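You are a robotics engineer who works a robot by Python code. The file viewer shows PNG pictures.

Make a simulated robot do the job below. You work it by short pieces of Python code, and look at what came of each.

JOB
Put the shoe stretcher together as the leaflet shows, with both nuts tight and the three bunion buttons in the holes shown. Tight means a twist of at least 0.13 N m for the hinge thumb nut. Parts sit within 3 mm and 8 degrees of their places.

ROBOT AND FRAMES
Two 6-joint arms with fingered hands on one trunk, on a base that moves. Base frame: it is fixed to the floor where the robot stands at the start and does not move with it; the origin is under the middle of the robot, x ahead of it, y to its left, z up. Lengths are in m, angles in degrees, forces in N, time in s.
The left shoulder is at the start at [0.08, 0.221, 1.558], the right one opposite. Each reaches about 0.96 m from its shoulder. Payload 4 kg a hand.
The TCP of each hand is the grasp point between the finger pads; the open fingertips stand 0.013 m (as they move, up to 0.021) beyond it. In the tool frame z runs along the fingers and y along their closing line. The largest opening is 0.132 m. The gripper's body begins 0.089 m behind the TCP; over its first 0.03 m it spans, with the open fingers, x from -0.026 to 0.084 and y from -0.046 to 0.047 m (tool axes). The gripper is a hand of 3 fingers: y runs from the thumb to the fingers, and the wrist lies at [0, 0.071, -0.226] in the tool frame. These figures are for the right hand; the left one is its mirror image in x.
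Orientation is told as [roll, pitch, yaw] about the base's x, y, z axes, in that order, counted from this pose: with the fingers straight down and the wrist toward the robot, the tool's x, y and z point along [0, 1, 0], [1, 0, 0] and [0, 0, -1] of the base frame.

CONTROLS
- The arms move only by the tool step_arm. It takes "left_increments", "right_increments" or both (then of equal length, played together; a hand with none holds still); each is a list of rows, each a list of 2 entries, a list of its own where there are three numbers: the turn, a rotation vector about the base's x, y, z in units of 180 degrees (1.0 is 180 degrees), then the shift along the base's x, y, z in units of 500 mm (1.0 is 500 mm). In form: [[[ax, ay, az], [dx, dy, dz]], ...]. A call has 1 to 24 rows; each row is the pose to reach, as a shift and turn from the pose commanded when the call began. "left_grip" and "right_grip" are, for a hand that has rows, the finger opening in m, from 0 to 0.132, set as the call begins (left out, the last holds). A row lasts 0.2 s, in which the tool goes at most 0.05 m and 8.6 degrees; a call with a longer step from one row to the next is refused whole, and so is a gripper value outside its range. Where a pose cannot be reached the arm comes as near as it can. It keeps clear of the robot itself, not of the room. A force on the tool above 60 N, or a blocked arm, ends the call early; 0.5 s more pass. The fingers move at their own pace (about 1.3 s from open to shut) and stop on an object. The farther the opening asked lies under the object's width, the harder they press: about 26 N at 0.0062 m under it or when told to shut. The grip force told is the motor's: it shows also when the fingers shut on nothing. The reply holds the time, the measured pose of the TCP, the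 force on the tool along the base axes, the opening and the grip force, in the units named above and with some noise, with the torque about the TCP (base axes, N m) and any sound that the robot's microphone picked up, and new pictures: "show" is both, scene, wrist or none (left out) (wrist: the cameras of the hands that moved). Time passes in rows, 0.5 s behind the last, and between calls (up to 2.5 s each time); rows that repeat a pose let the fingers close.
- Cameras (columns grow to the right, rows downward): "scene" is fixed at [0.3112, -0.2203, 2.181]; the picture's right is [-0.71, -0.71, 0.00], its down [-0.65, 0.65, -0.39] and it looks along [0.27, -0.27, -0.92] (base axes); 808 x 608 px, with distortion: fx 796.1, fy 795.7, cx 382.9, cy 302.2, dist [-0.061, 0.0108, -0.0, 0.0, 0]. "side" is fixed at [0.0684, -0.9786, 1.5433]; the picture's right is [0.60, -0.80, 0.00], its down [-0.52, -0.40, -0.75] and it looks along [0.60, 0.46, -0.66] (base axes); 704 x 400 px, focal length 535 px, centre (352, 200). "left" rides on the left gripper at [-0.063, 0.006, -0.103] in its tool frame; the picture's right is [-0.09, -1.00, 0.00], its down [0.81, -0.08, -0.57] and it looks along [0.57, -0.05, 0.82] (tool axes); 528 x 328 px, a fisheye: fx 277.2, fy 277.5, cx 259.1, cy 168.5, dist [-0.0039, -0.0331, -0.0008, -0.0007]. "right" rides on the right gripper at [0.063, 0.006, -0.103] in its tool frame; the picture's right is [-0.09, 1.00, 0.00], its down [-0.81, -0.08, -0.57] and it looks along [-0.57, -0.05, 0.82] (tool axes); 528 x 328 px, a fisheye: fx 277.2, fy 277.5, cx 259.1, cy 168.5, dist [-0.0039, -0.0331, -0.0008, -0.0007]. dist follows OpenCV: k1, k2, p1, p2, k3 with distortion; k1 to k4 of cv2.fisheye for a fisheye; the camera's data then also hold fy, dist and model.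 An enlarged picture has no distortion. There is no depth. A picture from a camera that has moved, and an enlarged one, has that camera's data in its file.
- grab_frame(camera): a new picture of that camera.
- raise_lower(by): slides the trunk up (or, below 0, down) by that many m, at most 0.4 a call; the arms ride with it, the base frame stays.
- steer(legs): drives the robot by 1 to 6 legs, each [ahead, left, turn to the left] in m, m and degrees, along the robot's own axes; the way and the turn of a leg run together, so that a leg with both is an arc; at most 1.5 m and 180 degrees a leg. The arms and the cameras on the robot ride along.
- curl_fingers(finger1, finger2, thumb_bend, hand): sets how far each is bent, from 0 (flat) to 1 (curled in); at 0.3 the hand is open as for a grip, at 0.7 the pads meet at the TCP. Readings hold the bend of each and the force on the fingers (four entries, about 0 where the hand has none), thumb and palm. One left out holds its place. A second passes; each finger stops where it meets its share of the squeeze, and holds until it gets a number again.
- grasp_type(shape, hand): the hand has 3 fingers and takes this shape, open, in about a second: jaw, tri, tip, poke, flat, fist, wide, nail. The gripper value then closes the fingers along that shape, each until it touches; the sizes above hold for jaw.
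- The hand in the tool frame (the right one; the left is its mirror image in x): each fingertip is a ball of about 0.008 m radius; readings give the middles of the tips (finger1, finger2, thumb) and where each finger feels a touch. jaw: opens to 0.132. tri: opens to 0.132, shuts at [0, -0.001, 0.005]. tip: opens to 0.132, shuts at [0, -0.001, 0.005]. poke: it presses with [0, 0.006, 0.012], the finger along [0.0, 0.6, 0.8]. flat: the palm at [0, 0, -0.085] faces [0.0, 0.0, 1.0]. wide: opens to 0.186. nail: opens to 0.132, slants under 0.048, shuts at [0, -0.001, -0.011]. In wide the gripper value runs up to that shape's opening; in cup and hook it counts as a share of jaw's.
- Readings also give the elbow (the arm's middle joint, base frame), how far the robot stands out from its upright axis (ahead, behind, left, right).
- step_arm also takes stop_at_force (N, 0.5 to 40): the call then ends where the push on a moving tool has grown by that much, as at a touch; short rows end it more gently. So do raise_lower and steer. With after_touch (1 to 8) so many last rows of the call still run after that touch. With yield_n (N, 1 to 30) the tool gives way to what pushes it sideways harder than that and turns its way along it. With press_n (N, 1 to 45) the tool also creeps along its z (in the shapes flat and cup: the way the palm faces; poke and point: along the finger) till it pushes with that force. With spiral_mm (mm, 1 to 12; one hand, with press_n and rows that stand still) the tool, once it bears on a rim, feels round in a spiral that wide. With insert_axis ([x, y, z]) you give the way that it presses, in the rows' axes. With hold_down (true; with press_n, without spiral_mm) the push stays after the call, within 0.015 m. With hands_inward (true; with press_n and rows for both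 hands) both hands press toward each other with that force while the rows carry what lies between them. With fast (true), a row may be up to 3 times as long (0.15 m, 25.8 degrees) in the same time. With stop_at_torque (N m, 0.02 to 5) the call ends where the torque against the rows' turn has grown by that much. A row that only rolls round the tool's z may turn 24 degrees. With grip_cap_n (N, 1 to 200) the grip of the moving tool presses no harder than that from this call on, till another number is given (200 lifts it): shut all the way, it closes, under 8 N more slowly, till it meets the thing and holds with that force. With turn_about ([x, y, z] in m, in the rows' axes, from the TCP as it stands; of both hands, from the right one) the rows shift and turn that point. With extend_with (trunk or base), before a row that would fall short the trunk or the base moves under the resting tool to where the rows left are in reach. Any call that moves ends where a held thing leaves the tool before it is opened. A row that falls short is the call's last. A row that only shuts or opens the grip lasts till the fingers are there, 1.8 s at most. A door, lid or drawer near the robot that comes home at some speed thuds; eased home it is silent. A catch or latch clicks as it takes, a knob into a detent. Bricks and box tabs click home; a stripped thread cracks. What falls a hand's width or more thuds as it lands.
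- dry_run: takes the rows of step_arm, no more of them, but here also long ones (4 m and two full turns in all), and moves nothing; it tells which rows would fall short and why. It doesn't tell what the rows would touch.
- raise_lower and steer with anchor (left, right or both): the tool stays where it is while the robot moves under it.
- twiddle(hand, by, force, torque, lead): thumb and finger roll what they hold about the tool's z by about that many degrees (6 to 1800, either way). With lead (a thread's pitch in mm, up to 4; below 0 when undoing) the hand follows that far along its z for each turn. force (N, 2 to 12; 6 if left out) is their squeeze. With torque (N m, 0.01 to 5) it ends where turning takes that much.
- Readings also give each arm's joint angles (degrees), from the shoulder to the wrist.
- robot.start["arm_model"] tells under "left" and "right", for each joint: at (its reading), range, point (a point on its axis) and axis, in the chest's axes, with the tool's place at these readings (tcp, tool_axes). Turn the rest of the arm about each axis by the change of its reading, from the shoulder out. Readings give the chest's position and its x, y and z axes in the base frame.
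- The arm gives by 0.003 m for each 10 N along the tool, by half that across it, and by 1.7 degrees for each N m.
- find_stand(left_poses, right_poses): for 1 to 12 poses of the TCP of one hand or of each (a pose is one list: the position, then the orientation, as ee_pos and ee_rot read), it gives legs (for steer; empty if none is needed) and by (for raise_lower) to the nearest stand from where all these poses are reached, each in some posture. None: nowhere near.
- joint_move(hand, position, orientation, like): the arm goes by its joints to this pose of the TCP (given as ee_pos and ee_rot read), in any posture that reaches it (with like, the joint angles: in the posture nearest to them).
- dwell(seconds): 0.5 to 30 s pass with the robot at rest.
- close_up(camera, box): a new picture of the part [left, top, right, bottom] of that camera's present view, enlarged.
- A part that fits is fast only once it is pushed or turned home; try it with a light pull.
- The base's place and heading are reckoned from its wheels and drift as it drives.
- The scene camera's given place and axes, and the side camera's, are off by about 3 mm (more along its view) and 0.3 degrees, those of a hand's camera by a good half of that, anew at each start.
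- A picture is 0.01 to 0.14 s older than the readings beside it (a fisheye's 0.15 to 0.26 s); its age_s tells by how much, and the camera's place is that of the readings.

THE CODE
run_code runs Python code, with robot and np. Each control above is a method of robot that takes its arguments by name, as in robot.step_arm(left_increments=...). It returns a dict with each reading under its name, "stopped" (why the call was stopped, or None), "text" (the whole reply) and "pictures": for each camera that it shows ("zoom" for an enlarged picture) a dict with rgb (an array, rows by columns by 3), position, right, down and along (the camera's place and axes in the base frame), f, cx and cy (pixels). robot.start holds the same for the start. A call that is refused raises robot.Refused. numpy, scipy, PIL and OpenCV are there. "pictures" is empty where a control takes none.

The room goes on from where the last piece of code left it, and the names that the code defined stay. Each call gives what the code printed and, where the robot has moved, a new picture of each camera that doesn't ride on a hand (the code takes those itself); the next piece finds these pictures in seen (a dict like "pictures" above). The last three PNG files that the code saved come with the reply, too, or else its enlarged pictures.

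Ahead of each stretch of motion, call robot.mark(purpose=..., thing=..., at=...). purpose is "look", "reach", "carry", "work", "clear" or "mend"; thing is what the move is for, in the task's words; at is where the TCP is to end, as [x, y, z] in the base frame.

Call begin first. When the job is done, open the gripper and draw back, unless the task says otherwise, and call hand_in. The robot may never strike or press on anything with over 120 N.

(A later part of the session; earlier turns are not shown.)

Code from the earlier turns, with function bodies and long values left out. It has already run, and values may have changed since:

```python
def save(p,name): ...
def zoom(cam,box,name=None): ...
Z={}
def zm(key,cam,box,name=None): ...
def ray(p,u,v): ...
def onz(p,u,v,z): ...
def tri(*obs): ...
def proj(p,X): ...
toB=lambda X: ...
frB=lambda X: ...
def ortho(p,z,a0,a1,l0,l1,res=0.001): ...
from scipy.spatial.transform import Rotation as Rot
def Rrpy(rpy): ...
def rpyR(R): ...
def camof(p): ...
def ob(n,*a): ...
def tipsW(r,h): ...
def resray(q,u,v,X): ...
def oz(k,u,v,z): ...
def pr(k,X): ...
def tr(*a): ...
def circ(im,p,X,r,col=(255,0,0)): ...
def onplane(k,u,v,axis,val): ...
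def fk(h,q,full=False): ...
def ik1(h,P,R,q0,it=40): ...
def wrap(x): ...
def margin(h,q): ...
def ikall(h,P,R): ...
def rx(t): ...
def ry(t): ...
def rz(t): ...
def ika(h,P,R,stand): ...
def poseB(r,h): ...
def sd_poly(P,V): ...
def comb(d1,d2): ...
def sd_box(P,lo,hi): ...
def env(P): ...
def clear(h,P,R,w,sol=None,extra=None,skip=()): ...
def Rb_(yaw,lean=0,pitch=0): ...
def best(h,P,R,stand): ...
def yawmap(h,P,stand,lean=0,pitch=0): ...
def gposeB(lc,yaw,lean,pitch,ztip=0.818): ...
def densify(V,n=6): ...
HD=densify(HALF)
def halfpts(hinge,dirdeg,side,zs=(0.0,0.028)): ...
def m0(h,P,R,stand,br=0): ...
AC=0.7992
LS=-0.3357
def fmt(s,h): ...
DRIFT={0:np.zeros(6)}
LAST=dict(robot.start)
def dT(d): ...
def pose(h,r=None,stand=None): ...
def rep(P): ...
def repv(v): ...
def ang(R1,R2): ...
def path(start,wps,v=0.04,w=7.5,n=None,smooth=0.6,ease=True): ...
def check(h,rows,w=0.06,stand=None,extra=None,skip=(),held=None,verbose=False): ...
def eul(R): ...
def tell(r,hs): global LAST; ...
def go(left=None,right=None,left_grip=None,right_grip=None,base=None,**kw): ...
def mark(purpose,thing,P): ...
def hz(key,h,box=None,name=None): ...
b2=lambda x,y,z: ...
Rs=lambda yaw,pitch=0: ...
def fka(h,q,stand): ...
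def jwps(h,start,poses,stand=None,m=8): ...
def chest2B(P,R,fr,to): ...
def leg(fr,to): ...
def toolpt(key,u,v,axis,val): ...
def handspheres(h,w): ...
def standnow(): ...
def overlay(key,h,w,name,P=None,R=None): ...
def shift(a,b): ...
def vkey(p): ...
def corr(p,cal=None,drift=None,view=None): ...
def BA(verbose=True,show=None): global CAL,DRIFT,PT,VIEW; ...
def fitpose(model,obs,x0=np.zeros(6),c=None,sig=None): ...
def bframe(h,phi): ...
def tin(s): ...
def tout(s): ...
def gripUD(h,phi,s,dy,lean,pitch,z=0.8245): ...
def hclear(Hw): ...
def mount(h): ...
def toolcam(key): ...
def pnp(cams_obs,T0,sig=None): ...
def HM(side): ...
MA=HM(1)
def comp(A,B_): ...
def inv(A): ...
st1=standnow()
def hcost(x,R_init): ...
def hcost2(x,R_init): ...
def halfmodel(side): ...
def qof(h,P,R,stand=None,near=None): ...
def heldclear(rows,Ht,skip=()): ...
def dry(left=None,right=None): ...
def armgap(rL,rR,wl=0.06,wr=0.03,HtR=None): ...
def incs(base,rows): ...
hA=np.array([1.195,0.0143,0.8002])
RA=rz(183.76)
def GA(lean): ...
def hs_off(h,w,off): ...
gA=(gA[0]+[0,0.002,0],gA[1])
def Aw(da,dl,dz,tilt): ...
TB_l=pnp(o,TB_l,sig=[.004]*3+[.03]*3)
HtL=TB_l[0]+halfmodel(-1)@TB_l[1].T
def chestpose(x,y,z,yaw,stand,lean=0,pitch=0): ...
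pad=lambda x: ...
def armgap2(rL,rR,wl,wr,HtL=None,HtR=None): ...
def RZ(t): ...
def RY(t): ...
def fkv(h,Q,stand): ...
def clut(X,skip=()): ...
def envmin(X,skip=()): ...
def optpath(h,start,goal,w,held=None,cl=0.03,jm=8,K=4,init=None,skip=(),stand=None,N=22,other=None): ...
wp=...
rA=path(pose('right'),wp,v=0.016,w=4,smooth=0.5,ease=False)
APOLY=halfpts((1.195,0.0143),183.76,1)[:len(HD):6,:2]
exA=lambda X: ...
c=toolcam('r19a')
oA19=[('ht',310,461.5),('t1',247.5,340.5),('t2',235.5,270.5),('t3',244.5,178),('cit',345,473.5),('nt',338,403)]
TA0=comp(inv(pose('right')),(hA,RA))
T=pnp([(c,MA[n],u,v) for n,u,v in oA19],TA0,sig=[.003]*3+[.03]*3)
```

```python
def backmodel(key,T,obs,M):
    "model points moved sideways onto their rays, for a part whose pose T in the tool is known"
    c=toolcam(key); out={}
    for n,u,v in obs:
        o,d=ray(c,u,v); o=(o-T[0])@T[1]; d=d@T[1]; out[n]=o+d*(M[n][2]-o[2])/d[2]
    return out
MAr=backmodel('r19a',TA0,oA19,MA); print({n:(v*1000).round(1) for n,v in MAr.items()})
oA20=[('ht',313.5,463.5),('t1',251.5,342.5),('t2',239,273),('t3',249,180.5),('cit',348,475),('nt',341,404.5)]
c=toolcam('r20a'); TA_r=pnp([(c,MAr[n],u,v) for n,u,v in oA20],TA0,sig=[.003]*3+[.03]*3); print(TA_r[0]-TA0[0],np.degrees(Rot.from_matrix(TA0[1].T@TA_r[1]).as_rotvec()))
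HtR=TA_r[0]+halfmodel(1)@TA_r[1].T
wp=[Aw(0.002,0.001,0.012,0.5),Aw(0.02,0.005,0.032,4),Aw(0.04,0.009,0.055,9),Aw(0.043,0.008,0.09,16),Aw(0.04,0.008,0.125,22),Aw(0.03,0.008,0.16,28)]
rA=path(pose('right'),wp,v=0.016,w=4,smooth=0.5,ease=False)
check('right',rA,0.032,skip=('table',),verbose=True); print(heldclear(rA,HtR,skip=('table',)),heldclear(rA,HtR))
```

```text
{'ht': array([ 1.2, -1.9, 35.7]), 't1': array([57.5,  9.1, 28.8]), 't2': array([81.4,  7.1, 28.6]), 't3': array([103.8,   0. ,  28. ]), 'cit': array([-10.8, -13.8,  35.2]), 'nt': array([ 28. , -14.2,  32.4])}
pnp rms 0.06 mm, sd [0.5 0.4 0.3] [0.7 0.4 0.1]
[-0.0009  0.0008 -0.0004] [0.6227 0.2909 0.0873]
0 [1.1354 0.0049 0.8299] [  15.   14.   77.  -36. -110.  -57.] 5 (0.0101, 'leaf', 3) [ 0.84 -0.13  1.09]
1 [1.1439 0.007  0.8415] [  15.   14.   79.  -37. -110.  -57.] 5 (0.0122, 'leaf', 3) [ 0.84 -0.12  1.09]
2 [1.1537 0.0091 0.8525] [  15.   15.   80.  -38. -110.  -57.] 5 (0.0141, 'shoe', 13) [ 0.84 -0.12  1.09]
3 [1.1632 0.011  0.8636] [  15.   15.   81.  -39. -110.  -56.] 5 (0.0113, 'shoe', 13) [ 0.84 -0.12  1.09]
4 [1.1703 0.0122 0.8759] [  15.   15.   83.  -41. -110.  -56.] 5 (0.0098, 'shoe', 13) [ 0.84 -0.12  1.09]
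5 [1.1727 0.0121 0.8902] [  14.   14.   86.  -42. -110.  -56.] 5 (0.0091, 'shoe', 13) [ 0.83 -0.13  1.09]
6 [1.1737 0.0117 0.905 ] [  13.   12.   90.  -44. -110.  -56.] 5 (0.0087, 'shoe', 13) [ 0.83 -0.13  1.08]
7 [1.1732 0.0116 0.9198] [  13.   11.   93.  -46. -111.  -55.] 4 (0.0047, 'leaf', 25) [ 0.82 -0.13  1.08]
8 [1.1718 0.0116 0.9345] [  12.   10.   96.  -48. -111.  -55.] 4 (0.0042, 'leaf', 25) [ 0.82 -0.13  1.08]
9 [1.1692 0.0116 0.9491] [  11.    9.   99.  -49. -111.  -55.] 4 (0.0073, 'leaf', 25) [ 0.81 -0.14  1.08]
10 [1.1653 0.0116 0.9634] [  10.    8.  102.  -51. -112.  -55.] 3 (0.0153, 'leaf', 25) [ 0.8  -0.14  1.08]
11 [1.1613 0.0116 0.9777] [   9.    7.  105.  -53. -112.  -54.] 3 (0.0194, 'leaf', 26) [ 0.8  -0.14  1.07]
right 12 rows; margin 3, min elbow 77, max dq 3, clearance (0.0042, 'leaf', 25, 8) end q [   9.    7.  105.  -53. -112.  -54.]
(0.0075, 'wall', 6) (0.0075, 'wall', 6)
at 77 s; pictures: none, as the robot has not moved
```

```python
ZP=0.8020   # plate top
def placeA(splay,dz): return comp((np.array([AC+0.018,LS,ZP+dz]),rz(-90+splay)),inv(TA_r))
def placeB(splay,dz): return comp((np.array([AC-0.018,LS,ZP+dz]),rz(-90-splay)),inv(TB_l))
def score(h,P,R,stand):
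    s=m0(h,P,R,stand)
    if s is None: return -99
    elc=(s[1]-[stand[0],stand[1],0])@rz(stand[2]); c=sd_box(elc[None],[-0.25,-0.115,0],[-0.04,0.115,2])[0]
    return min(margin(h,s[0]),(s[0][2]-18),(c-0.07)*500)
TK={'A':('right',[placeA(8,0),placeA(8,0.07)]),'B':('left',[placeB(8,0),placeB(8,0.07)]),
 'Wp':('right',[((0.94,-0.103,0.836),Rb_(90,0,-8)),((0.93,-0.12,0.88),Rb_(90,0,-8))]),'Wl':('right',[((AC,-0.385,0.838),Rb_(180,-8)),((AC,-0.385,0.88),Rb_(180,-8))]),
 'Lk':('right',[((0.949,-0.284,0.82),Rb_(90)),((0.949,-0.284,0.87),Rb_(90)),((AC,LS,0.88),Rb_(90))]),'Lk-':('right',[((0.949,-0.284,0.82),Rb_(-90)),((0.949,-0.284,0.87),Rb_(-90)),((AC,LS,0.88),Rb_(-90))]),
 'LkL':('left',[((0.949,-0.284,0.82),Rb_(90)),((0.949,-0.284,0.87),Rb_(90)),((AC,LS,0.88),Rb_(90))]),'LkL-':('left',[((0.949,-0.284,0.82),Rb_(-90)),((0.949,-0.284,0.87),Rb_(-90)),((AC,LS,0.88),Rb_(-90))]),
 'N1':('right',[((1.0,-0.09,0.812),Rb_(170))]),'N2':('right',[((0.946,-0.434,0.812),Rb_(90)),((0.946,-0.434,0.87),Rb_(100))]),'Bt':('right',[((0.909,-0.42,0.835),Rb_(165))])}
out=[]
for a0 in (0.32,0.35,0.38):
  for l0 in (-0.24,-0.28,-0.32):
    for hd in (5,15,25,35):
      for z in (1.36,1.40,1.442):
        sc={k:int(min(score(h,*p,(a0,l0,hd,z)) for p in ps)) for k,(h,ps) in TK.items()}
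        out.append((min(sc['A'],sc['B'],sc['Wp'],sc['Wl'],max(sc['Lk'],sc['Lk-'],sc['LkL'],sc['LkL-']),sc['N1']),a0,l0,hd,z,sc))
out.sort(key=lambda x:-x[0])
for o in out[:12]: print(o)
print([o for o in out if o[4]>1.44][:5])
```

```text
(2, 0.35, -0.32, 25, 1.442, {'A': 7, 'B': 28, 'Wp': 2, 'Wl': 9, 'Lk': -8, 'Lk-': 25, 'LkL': -99, 'LkL-': -99, 'N1': 14, 'N2': 13, 'Bt': 25})
(1, 0.32, -0.28, 15, 1.4, {'A': 1, 'B': 30, 'Wp': 3, 'Wl': 6, 'Lk': -9, 'Lk-': 16, 'LkL': -99, 'LkL-': -99, 'N1': 6, 'N2': 13, 'Bt': 19})
(1, 0.38, -0.28, 5, 1.4, {'A': 5, 'B': 31, 'Wp': 1, 'Wl': 11, 'Lk': -12, 'Lk-': 18, 'LkL': 28, 'LkL-': -13, 'N1': 11, 'N2': 10, 'Bt': 22})
(1, 0.38, -0.28, 15, 1.442, {'A': 3, 'B': 36, 'Wp': 1, 'Wl': 10, 'Lk': -7, 'Lk-': 23, 'LkL': 22, 'LkL-': -99, 'N1': 20, 'N2': 14, 'Bt': 23})
(0, 0.32, -0.32, 25, 1.4, {'A': 4, 'B': 24, 'Wp': 0, 'Wl': 10, 'Lk': -12, 'Lk-': 18, 'LkL': -99, 'LkL-': -99, 'N1': 18, 'N2': 10, 'Bt': 22})
(0, 0.35, -0.28, 5, 1.36, {'A': 4, 'B': 28, 'Wp': 0, 'Wl': 9, 'Lk': -14, 'Lk-': 12, 'LkL': 23, 'LkL-': -15, 'N1': 11, 'N2': 7, 'Bt': 19})
(0, 0.35, -0.28, 15, 1.4, {'A': 2, 'B': 31, 'Wp': 0, 'Wl': 7, 'Lk': -11, 'Lk-': 16, 'LkL': 21, 'LkL-': -99, 'N1': 23, 'N2': 11, 'Bt': 19})
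(-1, 0.38, -0.24, 5, 1.4, {'A': -1, 'B': 31, 'Wp': -1, 'Wl': 2, 'Lk': -9, 'Lk-': 14, 'LkL': 31, 'LkL-': -13, 'N1': 27, 'N2': 13, 'Bt': 16})
(-1, 0.38, -0.24, 5, 1.442, {'A': -1, 'B': 37, 'Wp': 5, 'Wl': 2, 'Lk': -4, 'Lk-': 20, 'LkL': 34, 'LkL-': -99, 'N1': 11, 'N2': 18, 'Bt': 18})
(-1, 0.38, -0.32, 25, 1.442, {'A': 9, 'B': 30, 'Wp': -1, 'Wl': 11, 'Lk': -10, 'Lk-': 17, 'LkL': -99, 'LkL-': -99, 'N1': 26, 'N2': 12, 'Bt': 27})
(-2, 0.32, -0.24, 5, 1.36, {'A': -2, 'B': 31, 'Wp': 1, 'Wl': 1, 'Lk': -10, 'Lk-': 9, 'LkL': 26, 'LkL-': -99, 'N1': 12, 'N2': 12, 'Bt': 14})
(-2, 0.32, -0.28, 15, 1.36, {'A': 1, 'B': 27, 'Wp': -2, 'Wl': 6, 'Lk': -13, 'Lk-': 11, 'LkL': 17, 'LkL-': -99, 'N1': 23, 'N2': 8, 'Bt': 17})
[(2, 0.35, -0.32, 25, 1.442, {'A': 7, 'B': 28, 'Wp': 2, 'Wl': 9, 'Lk': -8, 'Lk-': 25, 'LkL': -99, 'LkL-': -99, 'N1': 14, 'N2': 13, 'Bt': 25}), (1, 0.38, -0.28, 15, 1.442, {'A': 3, 'B': 36, 'Wp': 1, 'Wl': 10, 'Lk': -7, 'Lk-': 23, 'LkL': 22, 'LkL-': -99, 'N1': 20, 'N2': 14, 'Bt': 23}), (-1, 0.38, -0.24, 5, 1.442, {'A': -1, 'B': 37, 'Wp': 5, 'Wl': 2, 'Lk': -4, 'Lk-': 20, 'LkL': 34, 'LkL-': -99, 'N1': 11, 'N2': 18, 'Bt': 18}), (-1, 0.38, -0.32, 25, 1.442, {'A': 9, 'B': 30, 'Wp': -1, 'Wl': 11, 'Lk': -10, 'Lk-': 17, 'LkL': -99, 'LkL-': -99, 'N1': 26, 'N2': 12, 'Bt': 27}), (-2, 0.35, -0.28, 25, 1.442, {'A': -2, 'B': 32, 'Wp': 0, 'Wl': -1, 'Lk': -5, 'Lk-': 20, 'LkL': -99, 'LkL-': -99, 'N1': 29, 'N2': 16, 'Bt': 18})]
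at 77 s; pictures: none, as the robot has not moved
```

```python
ST2=(0.36,-0.32,21,1.442)
wp=[Aw(0.002,0.001,0.012,0.5),Aw(0.02,0.005,0.032,4.5),Aw(0.04,0.009,0.055,10),Aw(0.043,0.0102,0.09,17.5),Aw(0.04,0.0105,0.125,24),Aw(0.03,0.008,0.16,31)]
rA=path(pose('right'),wp,v=0.016,w=4,smooth=0.5,ease=False); check('right',rA,0.032,skip=('table',)); print(heldclear(rA,HtR,skip=('table',)))
hv=placeA(0,0.215); hv=(hv[0]+[0.0,0.03,0],rz(-15)@hv[1]); CR=chest2B(*hv,ST2,st1); print(hv[0],CR[0],eul(CR[1]),fmt(m0('right',*CR,st1),'right'))
w=optpath('right',rA[-1],CR,0.032,held=HtR,cl=0.025,jm=6)
rC=path(rA[-1],w,v=0.035,w=7,smooth=0.3); check('right',rC,0.032); print(heldclear(rC,HtR))
for u in np.linspace(0,1,6):
    s_=tuple(np.array(st1)*(1-u)+np.array(ST2)*u); a=chest2B(*CR,st1,s_); b=chest2B(*pose('left'),st1,s_)
    print(np.round(s_,2),a[0],clear('right',*a,0.032,m0('right',*a,s_),extra=clut),heldclear([a],HtR),b[0],clear('left',*b,0.032),heldclear([b],HtL))
```

```text
right 12 rows; margin 4, min elbow 77, max dq 3, clearance (0.0029, 'shoe', 13, 8) end q [   8.    6.  106.  -54. -111.  -52.]
(0.0076, 'wall', 6)
[ 0.8248 -0.3708  1.0329] [0.9401 0.0669 1.0329] yaw -171.0 lean -4.4 pitch 1.6   9[  -8   -7  137  -27  -99 -140]
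opt cost 2.9 minclear(mid) 0.029 column 0.155
right 17 rows; margin 5, min elbow 109, max dq 7, clearance (0.0232, 'shoe', 14, 0) end q [  -8.   -7.  137.  -27.  -99. -140.]
(0.0312, 'wall', 0)
[ 0.51 -0.12 51.17  1.44] [0.9401 0.0669 1.0329] (0.0466, 'shoe', 28) (0.043, 'shoe', 0) [0.716  0.3535 1.029 ] (0.2128, 'table', 22) (0.2071, 'table', 0)
[ 0.48 -0.16 45.13  1.44] [ 0.9271 -0.0186  1.0329] (0.1016, 'shoe', 22) (0.052, 'shoe', 0) [0.7344 0.29   1.029 ] (0.2052, 'shoe', 16) (0.1846, 'shoe', 0)
[ 0.45 -0.2  39.1   1.44] [ 0.9092 -0.1056  1.0329] (0.1768, 'studs', 44) (0.1242, 'shoe', 0) [0.75   0.2216 1.029 ] (0.163, 'shoe', 16) (0.1282, 'shoe', 0)
[ 0.42 -0.24 33.07  1.44] [ 0.8862 -0.1937  1.0329] (0.1635, 'heel', 16) (0.2107, 'shoe', 0) [0.7623 0.1484 1.029 ] (0.1301, 'shoe', 28) (0.0902, 'shoe', 0)
[ 0.39 -0.28 27.03  1.44] [ 0.8581 -0.2823  1.0329] (0.1637, 'heel', 22) (0.2175, 'table', 0) [0.7708 0.0709 1.029 ] (0.1161, 'shoe', 28) (0.1037, 'shoe', 0)
[ 0.36 -0.32 21.    1.44] [ 0.8248 -0.3708  1.0329] (0.1655, 'studs', 22) (0.2175, 'table', 0) [ 0.7751 -0.0104  1.029 ] (0.1437, 'shoe', 27) (0.1494, 'shoe', 0)
at 77 s; pictures: none, as the robot has not moved
```

```python
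wp=[Aw(0.002,0.001,0.012,0.5),Aw(0.02,0.005,0.032,4.5),Aw(0.04,0.009,0.055,10),Aw(0.043,0.0095,0.09,17.5),Aw(0.041,0.0093,0.125,24),Aw(0.03,0.008,0.16,31)]
rA=path(pose('right'),wp,v=0.016,w=4,smooth=0.5,ease=False); check('right',rA,0.032,skip=('table',))
assert dry(right=rA+rC)
mark('carry','left toe half',CR[0])
r=go(right=rA,stop_at_force=5)
hz('r21a','right',[150,0,380,290],'a.png')
if not r['stopped'] and LAST['right_gripper_width']>0.027:
    go(right=rC,base={'right':rA[-1]})
    hz('r22a','right',[150,0,380,290],'b.png')
```

```text
right 12 rows; margin 4, min elbow 77, max dq 3, clearance (0.0041, 'shoe', 13, 8) end q [   8.    6.  106.  -54. -111.  -52.]
every row is in reach
right t=84.9 [1.1632 0.0115 0.9769] yaw 88.2 lean -0.3 pitch -36.1 F [ 0.1  0.3 -1.7] M [-0.01 -0.01  0.03] w 0.0304 g 11.1 ff [6.5, 4.8, 0.0, 0.1, 11.1, 0.0] q [7.9, 5.4, 0.0, 106.4, -54.2, -110.4, -52.0]
  > right joints allow a turn about the tool's z of: [10.0, -120.0]
right t=88.7 [0.942  0.0675 1.0321] yaw -171.1 lean -4.3 pitch 1.8 F [ 0.1  0.1 -0.1] M [-0.   -0.01 -0.01] w 0.0305 g 10.6 ff [6.4, 4.7, 0.1, 0.1, 11.1, 0.0] q [-8.1, -7.1, 0.0, 137.7, -26.9, -99.4, -140.0]
  > right joints allow a turn about the tool's z of: [30.0, -30.0]
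at 89 s; pictures: scene, side, a.png, b.png
```

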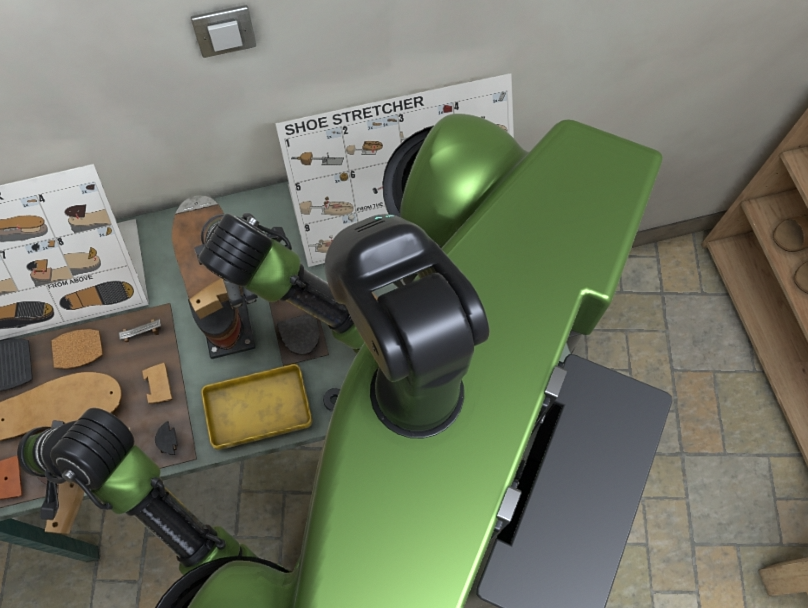

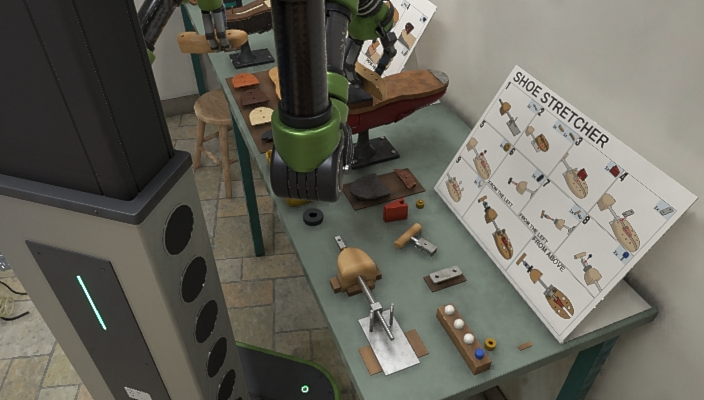

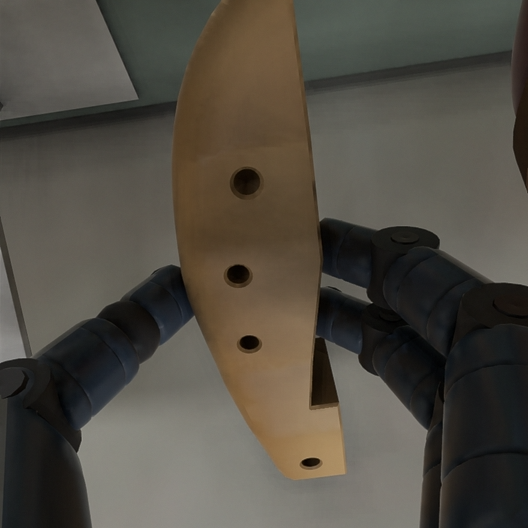

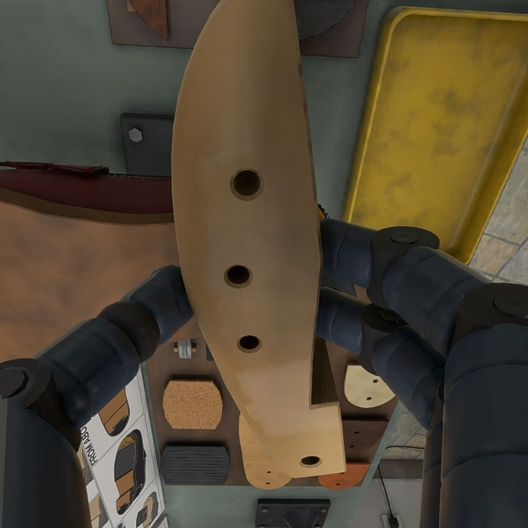

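```python
mark('carry','left toe half',hv[0])
lg=leg(standnow(),ST2); print(lg)
r=robot.steer(legs=[lg]); STAND=2; DRIFT[2]=DRIFT[1].copy(); tell(r,['right','left']); print(standnow())
hz('r23','right',None,'a.png');hz('l23','left',None,'b.png')
```

```text
[-0.24127768795718774, -0.06830454205022414, -30.229448380404037]
right t=91.1 [ 0.8212 -0.3761  1.0319] yaw 158.0 lean -4.7 pitch -0.9 F [-1.5  0.2 -1.4] M [ 0.01 -0.01 -0.03] w 0.0305 g 11.5 ff [6.4, 4.7, 0.0, 0.0, 11.1, 0.0] q [-8.0, -7.2, 0.0, 137.9, -26.8, -99.4, -139.9]
left t=91.1 [ 0.7765 -0.0143  1.0304] yaw -139.4 lean -3.3 pitch -9.5 F [-1.3 -1.  -1.1] M [-0.02  0.01  0.  ] w 0.0327 g 10.8 ff [5.1, 4.6, 0.0, 0.0, 9.6, 0.1] q [-18.4, -1.1, 0.0, 128.0, -26.0, -83.7, -147.8]
(0.35649018841771507, -0.3209939802965957, 20.37723682606305, 1.4427184416239636)
at 91 s; pictures: scene, side, a.png, b.png
```

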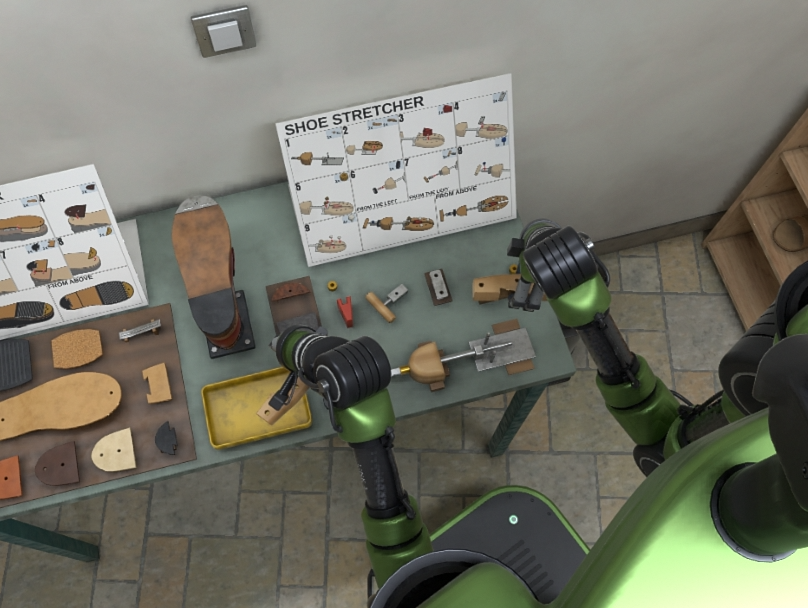

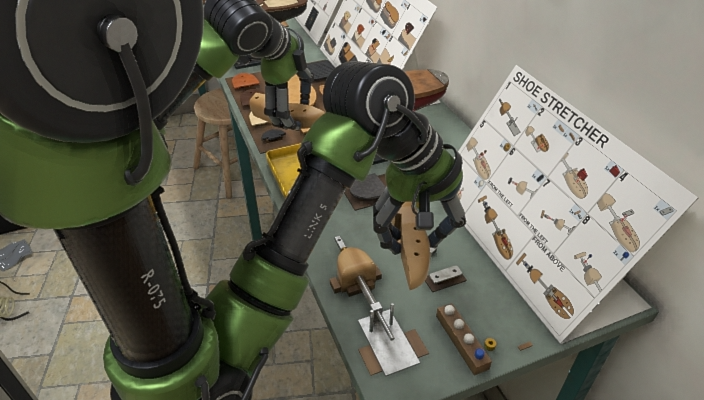

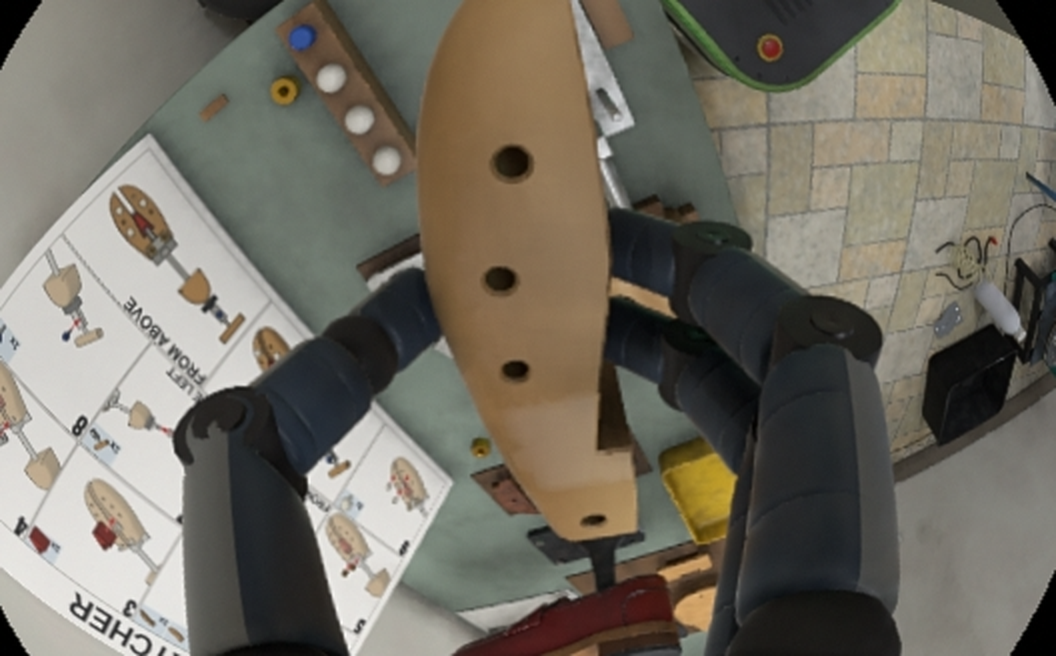

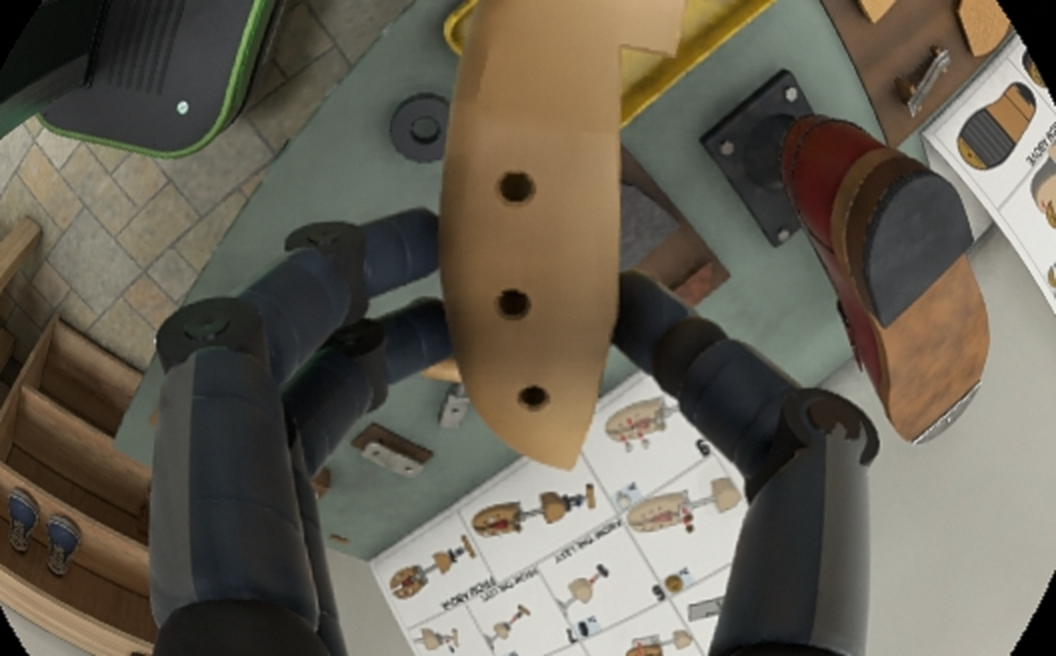

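```python
hz('r23a','right',[85,0,215,110],'a.png');hz('r23b','right',[270,0,350,110],'b.png');hz('r23c','right',[150,0,380,290],'c.png')
print(pr('r23a',[toB(PT[n]) for n in ('nut2','pin','b1','b2','b3','rack1','rack3','rack4')]));print(pr('r23b',[toB(PT[n]) for n in ('studN','pl_hn')]))
```

```text
[[303.0281 306.6171]
 [318.5199 218.399 ]
 [471.7491 427.8506]
 [428.1383 365.2024]
 [379.0172 294.5917]
 [467.4204 464.7645]
 [269.4281 189.5482]
 [328.6788 147.9572]]
[[236.0183 339.7989]
 [271.7408 347.0887]]
at 91 s; pictures: a.png, b.png, c.png
```

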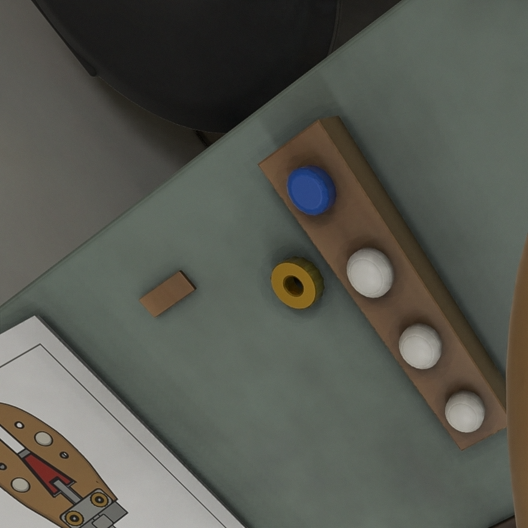

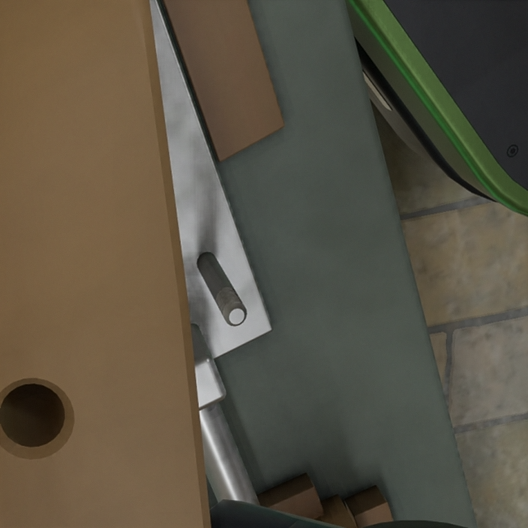

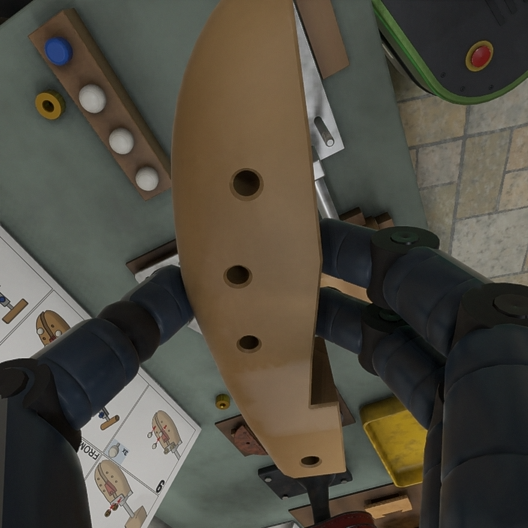

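```python
hz('l23a','left',[160,170,260,280],'a.png');hz('l23b','left',[170,20,260,100],'b.png');hz('l23c','left',[335,20,500,230],'c.png')
print(pr('l23a',[toB(PT[n]) for n in ('linkF','linkN','h_hole')]));print(pr('l23b',[toB(PT[n]) for n in ('ring',)]));print(pr('l23c',[toB(PT[n]) for n in ('m2a','lf2f','shoeL','shoeR')]))
```

```text
[[266.2817 277.1175]
 [192.938  244.327 ]
 [373.5468 143.2635]]
[[287.0428 298.4273]]
[[240.2353 214.6759]
 [291.6148 182.9884]
 [363.8399 432.0563]
 [255.8292 486.4426]]
at 91 s; pictures: a.png, b.png, c.png
```

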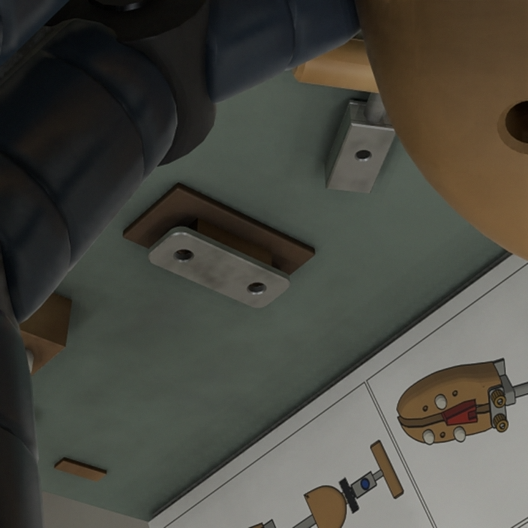

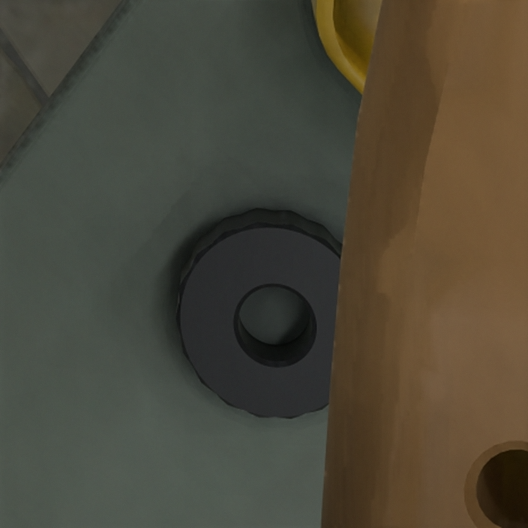

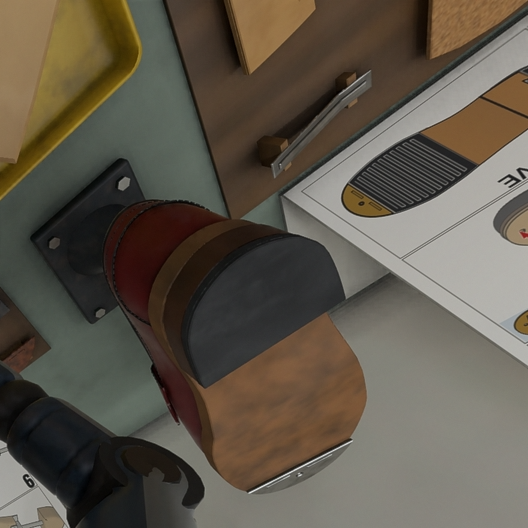

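```python
ob('nut2','r23a',293.5,286);ob('pin','r23a',307,192);ob('b1','r23a',464.5,412);ob('b2','r23a',420,346.5);ob('b3','r23a',369.5,272.5);ob('rack1','r23a',462,450);ob('rack3','r23a',258,163);ob('rack4','r23a',321,119)
ob('studN','r23b',236.5,316.5);ob('pl_hn','r23b',271,329);ob('nut1','r23c',223,404)
ob('linkF','l23a',256.5,288);ob('linkN','l23a',184,255.5);ob('h_hole','l23a',363,154.5);ob('ring','l23b',275.5,325.5)
ob('m2a','l23c',231,224);ob('lf2f','l23c',282,194);ob('shoeL','l23c',354,440);ob('shoeR','l23c',247,493)
hz('l23d','left',[150,0,380,290])
zm('s23','scene',[462,250,552,320],'a.png');zm('d23','side',[370,190,470,300],'b.png');zm('s23B','scene',[240,350,330,440],'c.png')
BA(show=['nut2','pin','b1','b2','b3','studF','studN','pl_hn','linkF','linkN','h_hole','ring','shoeL','nut1'])
```

```text
scene [ 1.0982  1.5593 -2.5032] [ 0.2886 -0.1142  0.249 ]
side [ 0.2313  0.0446 -0.2417] [ 0.0254 -0.1775 -0.0873]
right [-0.0073  0.1316 -2.5358] [ 0.0583 -0.1577 -0.0158]
left [ 0.2986  0.2463 -0.984 ] [ 0.0798 -0.0556  0.0011]
drift 1 [-1.7323 -6.1482 -0.0415] [-0.0136  0.0161 -0.4508]
drift 2 [-1.3431 -0.7108 -0.1611] [ 0.0124 -0.0045 -0.068 ]
view l23a [ 0.  0. -0.] [ 0.11 -0.08  0.  ]
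view r23a [-0.  -0.1  0.1] [-0.14  0.02 -0.04]
view r0_a [ 0.2  0.2 -0.2] [-0.07 -0.17 -0.07]
view r19a [-0.   0.2 -0. ] [-0.06 -0.   -0.01]
view r2 [-0.6  0.2  0.1] [ 0.12 -0.24 -0.04]
view r4a [-0. -0. -0.] [0.02 0.01 0.04]
view r3a [ 0.4 -0.4 -0.1] [0.24 0.16 0.12]
nut2 [ 0.946  -0.4345  0.8115] [0.2, 0.2, 0.1]
pin [ 0.9088 -0.4545  0.8353] [0.2, 0.3, 0.3]
b1 [ 0.909  -0.3648  0.829 ] [0.3, 0.0, 0.3]
b2 [ 0.9089 -0.3948  0.829 ] [0.3, 0.1, 0.2]
b3 [ 0.909  -0.4248  0.8288] [0.2, 0.1, 0.3]
studF [ 0.8169 -0.3367  0.856 ] [0.1, 0.0, 0.1]
studN [ 0.7811 -0.3365  0.8555] [0.2, 0.1, 0.5, 0.2]
pl_hn [ 0.7697 -0.3085  0.8021] [0.2, 0.4, 0.4]
linkF [ 0.9669 -0.285   0.817 ] [0.1, 0.3, 0.4, 0.0]
linkN [ 0.9309 -0.2849  0.8172] [0.1, 0.1, 0.2, 0.2]
h_hole [ 0.9516 -0.2033  0.8142] [0.1, 0.0, 0.3, 0.3]
ring [ 0.7818 -0.0439  0.8124] [0.2, 0.4, 0.4, 0.1]
shoeL [1.1288 0.1505 0.9725] [0.1, 0.2, 0.4, 0.2, 0.5]
nut1 [ 0.9999 -0.0906  0.8115] [0.1, 0.3, 0.3]
at 91 s; pictures: a.png, b.png, c.png
```

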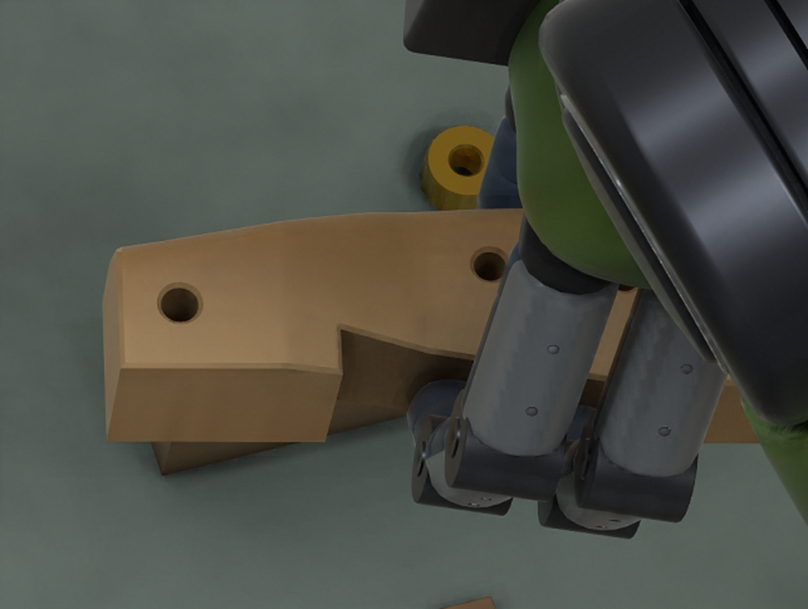

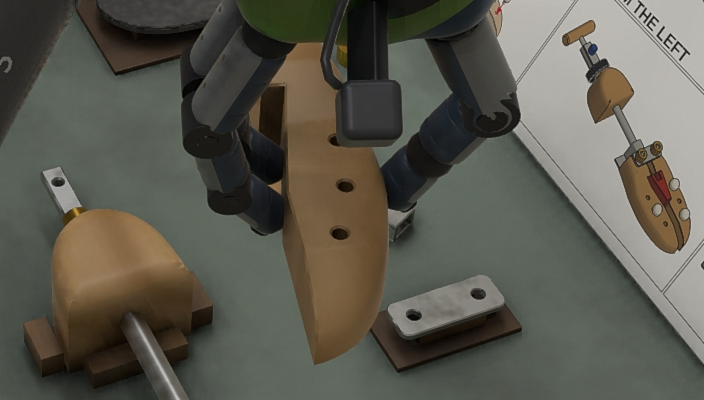

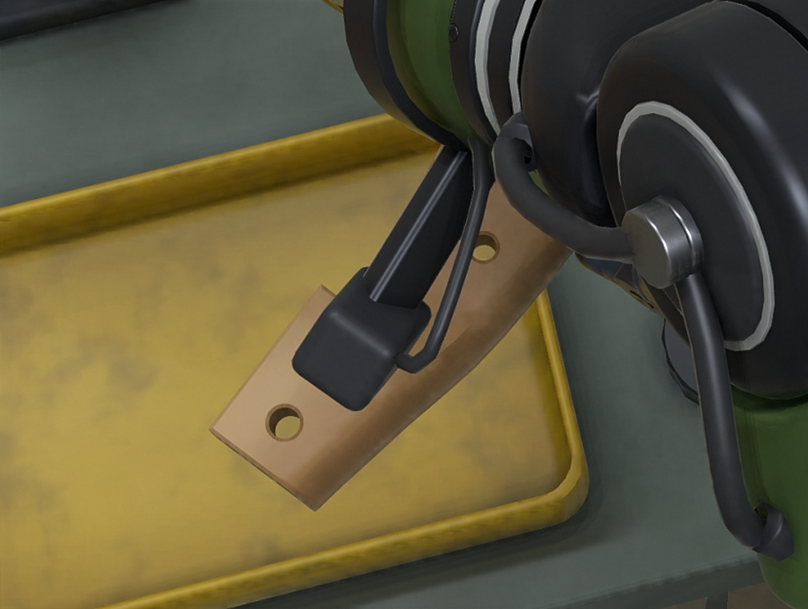

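```python
def bcam(key):
    q=corr(Z[key]); q['position']=toB(q['position']); q['right'],q['down'],q['along']=toB(q['right']),toB(q['down']),toB(q['along']); return q
off=MAr['ht']-MA['ht']; MAr={n:v-off for n,v in MAr.items()}; TA0=(TA0[0]+TA0[1]@off,TA0[1])
oA23=[('ht',310.5,461.5),('t1',249,344),('t2',237.5,275),('t3',246.5,184),('cit',345,472),('nt',338.5,404.5)]
c=toolcam('r23c'); TA_r=pnp([(c,MAr[n],u,v) for n,u,v in oA23],TA0,sig=[.003]*3+[.03]*3); print(TA_r[0]-TA0[0],np.degrees(Rot.from_matrix(TA0[1].T@TA_r[1]).as_rotvec()))
Aw_=comp(pose('right'),TA_r)
print('pred scene',pr('s23',[Aw_[0]+Aw_[1]@m for m in (MAr['ht'],MAr['t1'],MA['cit'],MA['cib'],MA['nt'],MA['nb'])]),'side',pr('d23',[Aw_[0]+Aw_[1]@MAr[n] for n in ('t2','t3')]))
s_,d_,h_=bcam('s23'),bcam('d23'),bcam('r23c')
o=[(s_,MAr['ht'],180.5,302),(s_,MAr['t1'],489,264),(s_,MA['cib'],107,440),(s_,MA['nb'],326,441),(d_,MAr['t2'],345,185),(d_,MAr['t3'],339,233)]+[(h_,MAr[n],u,v) for n,u,v in oA23]
T=pnp(o,Aw_); print(T[0]-Aw_[0],np.degrees(Rot.from_matrix(Aw_[1].T@T[1]).as_rotvec()))
print('hole',tr('s23',180.5,302,'r23c',310.5,461.5),Aw_[0]+Aw_[1]@MAr['ht'],'t3',tr('d23',339,233,'r23c',246.5,184),Aw_[0]+Aw_[1]@MAr['t3'])
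print('studs base',tr('s_fr',348,294,'d_fr',340,138),tr('s_fr',393,431,'d_fr',247,170))
```

```text
pnp rms 0.06 mm, sd [0.6 0.4 0.3] [0.6 0.4 0.1]
[-0.0004 -0.0002  0.0011] [ 0.557  -1.1716 -0.1307]
pred scene [[187.4788 309.0091]
 [494.2393 270.5182]
 [128.9808 374.0507]
 [113.7686 451.2398]
 [349.8886 381.2947]
 [330.6814 452.2448]] side [[341.7974 186.4956]
 [334.9887 233.7999]]
pnp rms 0.46 mm, sd [0.1 0.1 0.1] [0.1 0.2 0.1]
[0.0023 0.0006 0.    ] [-0.5327  0.1923 -0.0829]
hole (array([ 0.834 , -0.306 ,  1.0501]), [0.7, 0.7]) [ 0.8316 -0.3067  1.0502] t3 (array([ 0.8091, -0.4045,  1.0422]), [0.48, 0.48]) [ 0.8059 -0.4062  1.045 ]
studs base (array([ 0.817 , -0.3369,  0.8025]), [0.01, 0.01]) (array([ 0.781 , -0.3369,  0.8025]), [0.18, 0.18])
at 91 s; pictures: none, as the robot has not moved
```

```python
ob('A23h','s23',180.5,302,'r23c',310.5,461.5);ob('A23a','s23',489,264,'r23c',249,344);ob('A23b','d23',345,185,'r23c',237.5,275);ob('A23c','d23',339,233,'r23c',246.5,184)
BA(show=['A23h','A23a','A23b','A23c','studF','studN','pl_hn','Ah'])
c=toolcam('r19a'); TAx=pnp([(c,MAr[n],u,v) for n,u,v in oA19],TA0,sig=[.003]*3+[.03]*3)
c=toolcam('r23c'); TA_r=pnp([(c,MAr[n],u,v) for n,u,v in oA23],TA0,sig=[.003]*3+[.03]*3); TA_r=(TA_r[0],TA0[1]@TAx[1].T@TA_r[1])
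s_,d_,h_=bcam('s23'),bcam('d23'),bcam('r23c'); Aw_=comp(pose('right'),TA_r)
o=[(s_,MAr['ht'],180.5,302),(s_,MAr['t1'],489,264),(s_,MA['cib'],107,440),(s_,MA['nb'],326,441),(d_,MAr['t2'],345,185),(d_,MAr['t3'],339,233)]+[(h_,MAr[n],u,v) for n,u,v in oA23]
T=pnp(o,Aw_); print(T[0]-Aw_[0],np.degrees(Rot.from_matrix(Aw_[1].T@T[1]).as_rotvec()))
SF=toB(PT['studF']);SN=toB(PT['studN']); AC=(SF[0]+SN[0])/2; LS=(SF[1]+SN[1])/2; ZP=toB(PT['pl_hn'])[2]; print(SF,SN,ZP)
```

```text
scene [ 0.9003  0.5349 -2.7848] [ 0.25   -0.1     0.2468]
side [ 0.3065  0.1267 -0.4385] [ 0.0238 -0.1785 -0.082 ]
right [ 0.1021  0.043  -2.4711] [ 0.0477 -0.2116 -0.0494]
left [ 0.4626  0.6493 -0.4168] [ 0.069  -0.0415 -0.0107]
drift 1 [-1.7169 -6.2308 -0.0416] [-0.0129  0.0189 -0.4578]
drift 2 [-2.3635 -0.479  -0.2165] [ 0.0081 -0.0097 -0.1113]
view l23a [ 0.   0.1 -0. ] [ 0.1  -0.06 -0.01]
view r23a [ 0.  -0.2  0.2] [-0.16 -0.09 -0.18]
view r0_a [ 0.2  0.2 -0.2] [-0.07 -0.15 -0.04]
view r19a [-0.   0.2 -0. ] [-0.06 -0.01 -0.01]
view r2 [-0.6  0.2  0.1] [ 0.13 -0.21 -0.02]
view r4a [-0. -0. -0.] [0.01 0.   0.04]
view r3a [ 0.4 -0.4 -0.1] [0.25 0.18 0.14]
A23h [ 0.8335 -0.3061  1.0503] [0.1, 0.1]
A23a [ 0.8287 -0.3637  1.0449] [0.2, 0.2]
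A23b [ 0.8212 -0.3849  1.043 ] [0.1, 0.1]
A23c [ 0.8083 -0.405   1.043 ] [0.0, 0.0]
studF [ 0.8169 -0.3369  0.856 ] [0.1, 0.1, 0.1]
studN [ 0.781  -0.3368  0.8556] [0.2, 0.1, 0.5, 0.3]
pl_hn [ 0.7697 -0.3088  0.8021] [0.1, 0.4, 0.3]
Ah [1.1968 0.0139 0.8333] [0.1, 0.1]
pnp rms 0.01 mm, sd [0.5 0.4 0.3] [0.7 0.4 0.1]
pnp rms 0.06 mm, sd [0.6 0.4 0.3] [0.6 0.4 0.1]
pnp rms 0.20 mm, sd [0.1 0.1 0.1] [0.1 0.2 0.1]
[0.0036 0.0002 0.0004] [ 1.1163  0.337  -0.0444]
[ 0.8169 -0.3369  0.856 ] [ 0.781  -0.3368  0.8556] 0.8020825873932077
at 91 s; pictures: none, as the robot has not moved
```

```python
def posecam(key):
    c=bcam(key); t=toolcam(key); Rc=np.stack([c['right'],c['down'],c['along']],1); Rt=np.stack([t['right'],t['down'],t['along']],1); R=Rc@Rt.T
    return c['position']-R@t['position'],R
pc=posecam('r23c'); print(pc[0]-pose('right')[0],ang(pc[1],pose('right')[1]))
TA2=comp(inv(pc),T); print(TA2[0]-TA_r[0],np.degrees(Rot.from_matrix(TA_r[1].T@TA2[1]).as_rotvec()))
TA_r=(TA2[0],Rot.from_matrix([TA2[1],TA_r[1]]).mean().as_matrix())
def placeA(splay,dz): return comp((np.array([SF[0],SF[1],ZP+dz]),rz(-90+splay)),inv(TA_r))
hv=placeA(7,0.054+0.009)
rr=path(pc,[(hv[0]+[0,0,0.03],hv[1]),hv],v=0.03,w=5); check('right',rr,0.031,extra=clut); print(heldclear(rr,HtR))
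print(fmt(m0('right',*placeA(7,0),standnow()),'right'))
assert dry(right=rr)
mark('carry','left toe half',placeA(7,0)[0])
go(right=rr,base={'right':pc})
hz('r24c','right',[150,0,380,290],'a.png');zm('s24','scene',[465,300,535,365],'b.png');zm('d24','side',[350,250,450,350],'c.png')
```

```text
[0.0032 0.0004 0.0001] 0.15530843024460908
[ 0.0001 -0.0005 -0.0002] [ 1.0206  0.2476 -0.1279]
right 8 rows; margin 9, min elbow 119, max dq 6, clearance (0.0372, 'rod', 22, 7) end q [   5.  -17.  119.   -5.  -63. -163.]
(0.0639, 'table', 7)
 10[   5  -17  108   -6  -53 -161]
every row is in reach
right t=93.2 [ 0.8318 -0.3974  0.8822] yaw -179.0 lean -5.9 pitch 1.8 F [-0.1  0.3 -2.1] M [-0.04  0.01 -0.02] w 0.0305 g 10.8 ff [6.3, 4.6, 0.0, 0.0, 11.0, 0.0] q [4.9, -17.8, 0.0, 120.1, -5.3, -63.9, -162.2]
  > right joints allow a turn about the tool's z of: [80.0, 0.0]
at 93 s; pictures: scene, side, a.png, b.png, c.png
```

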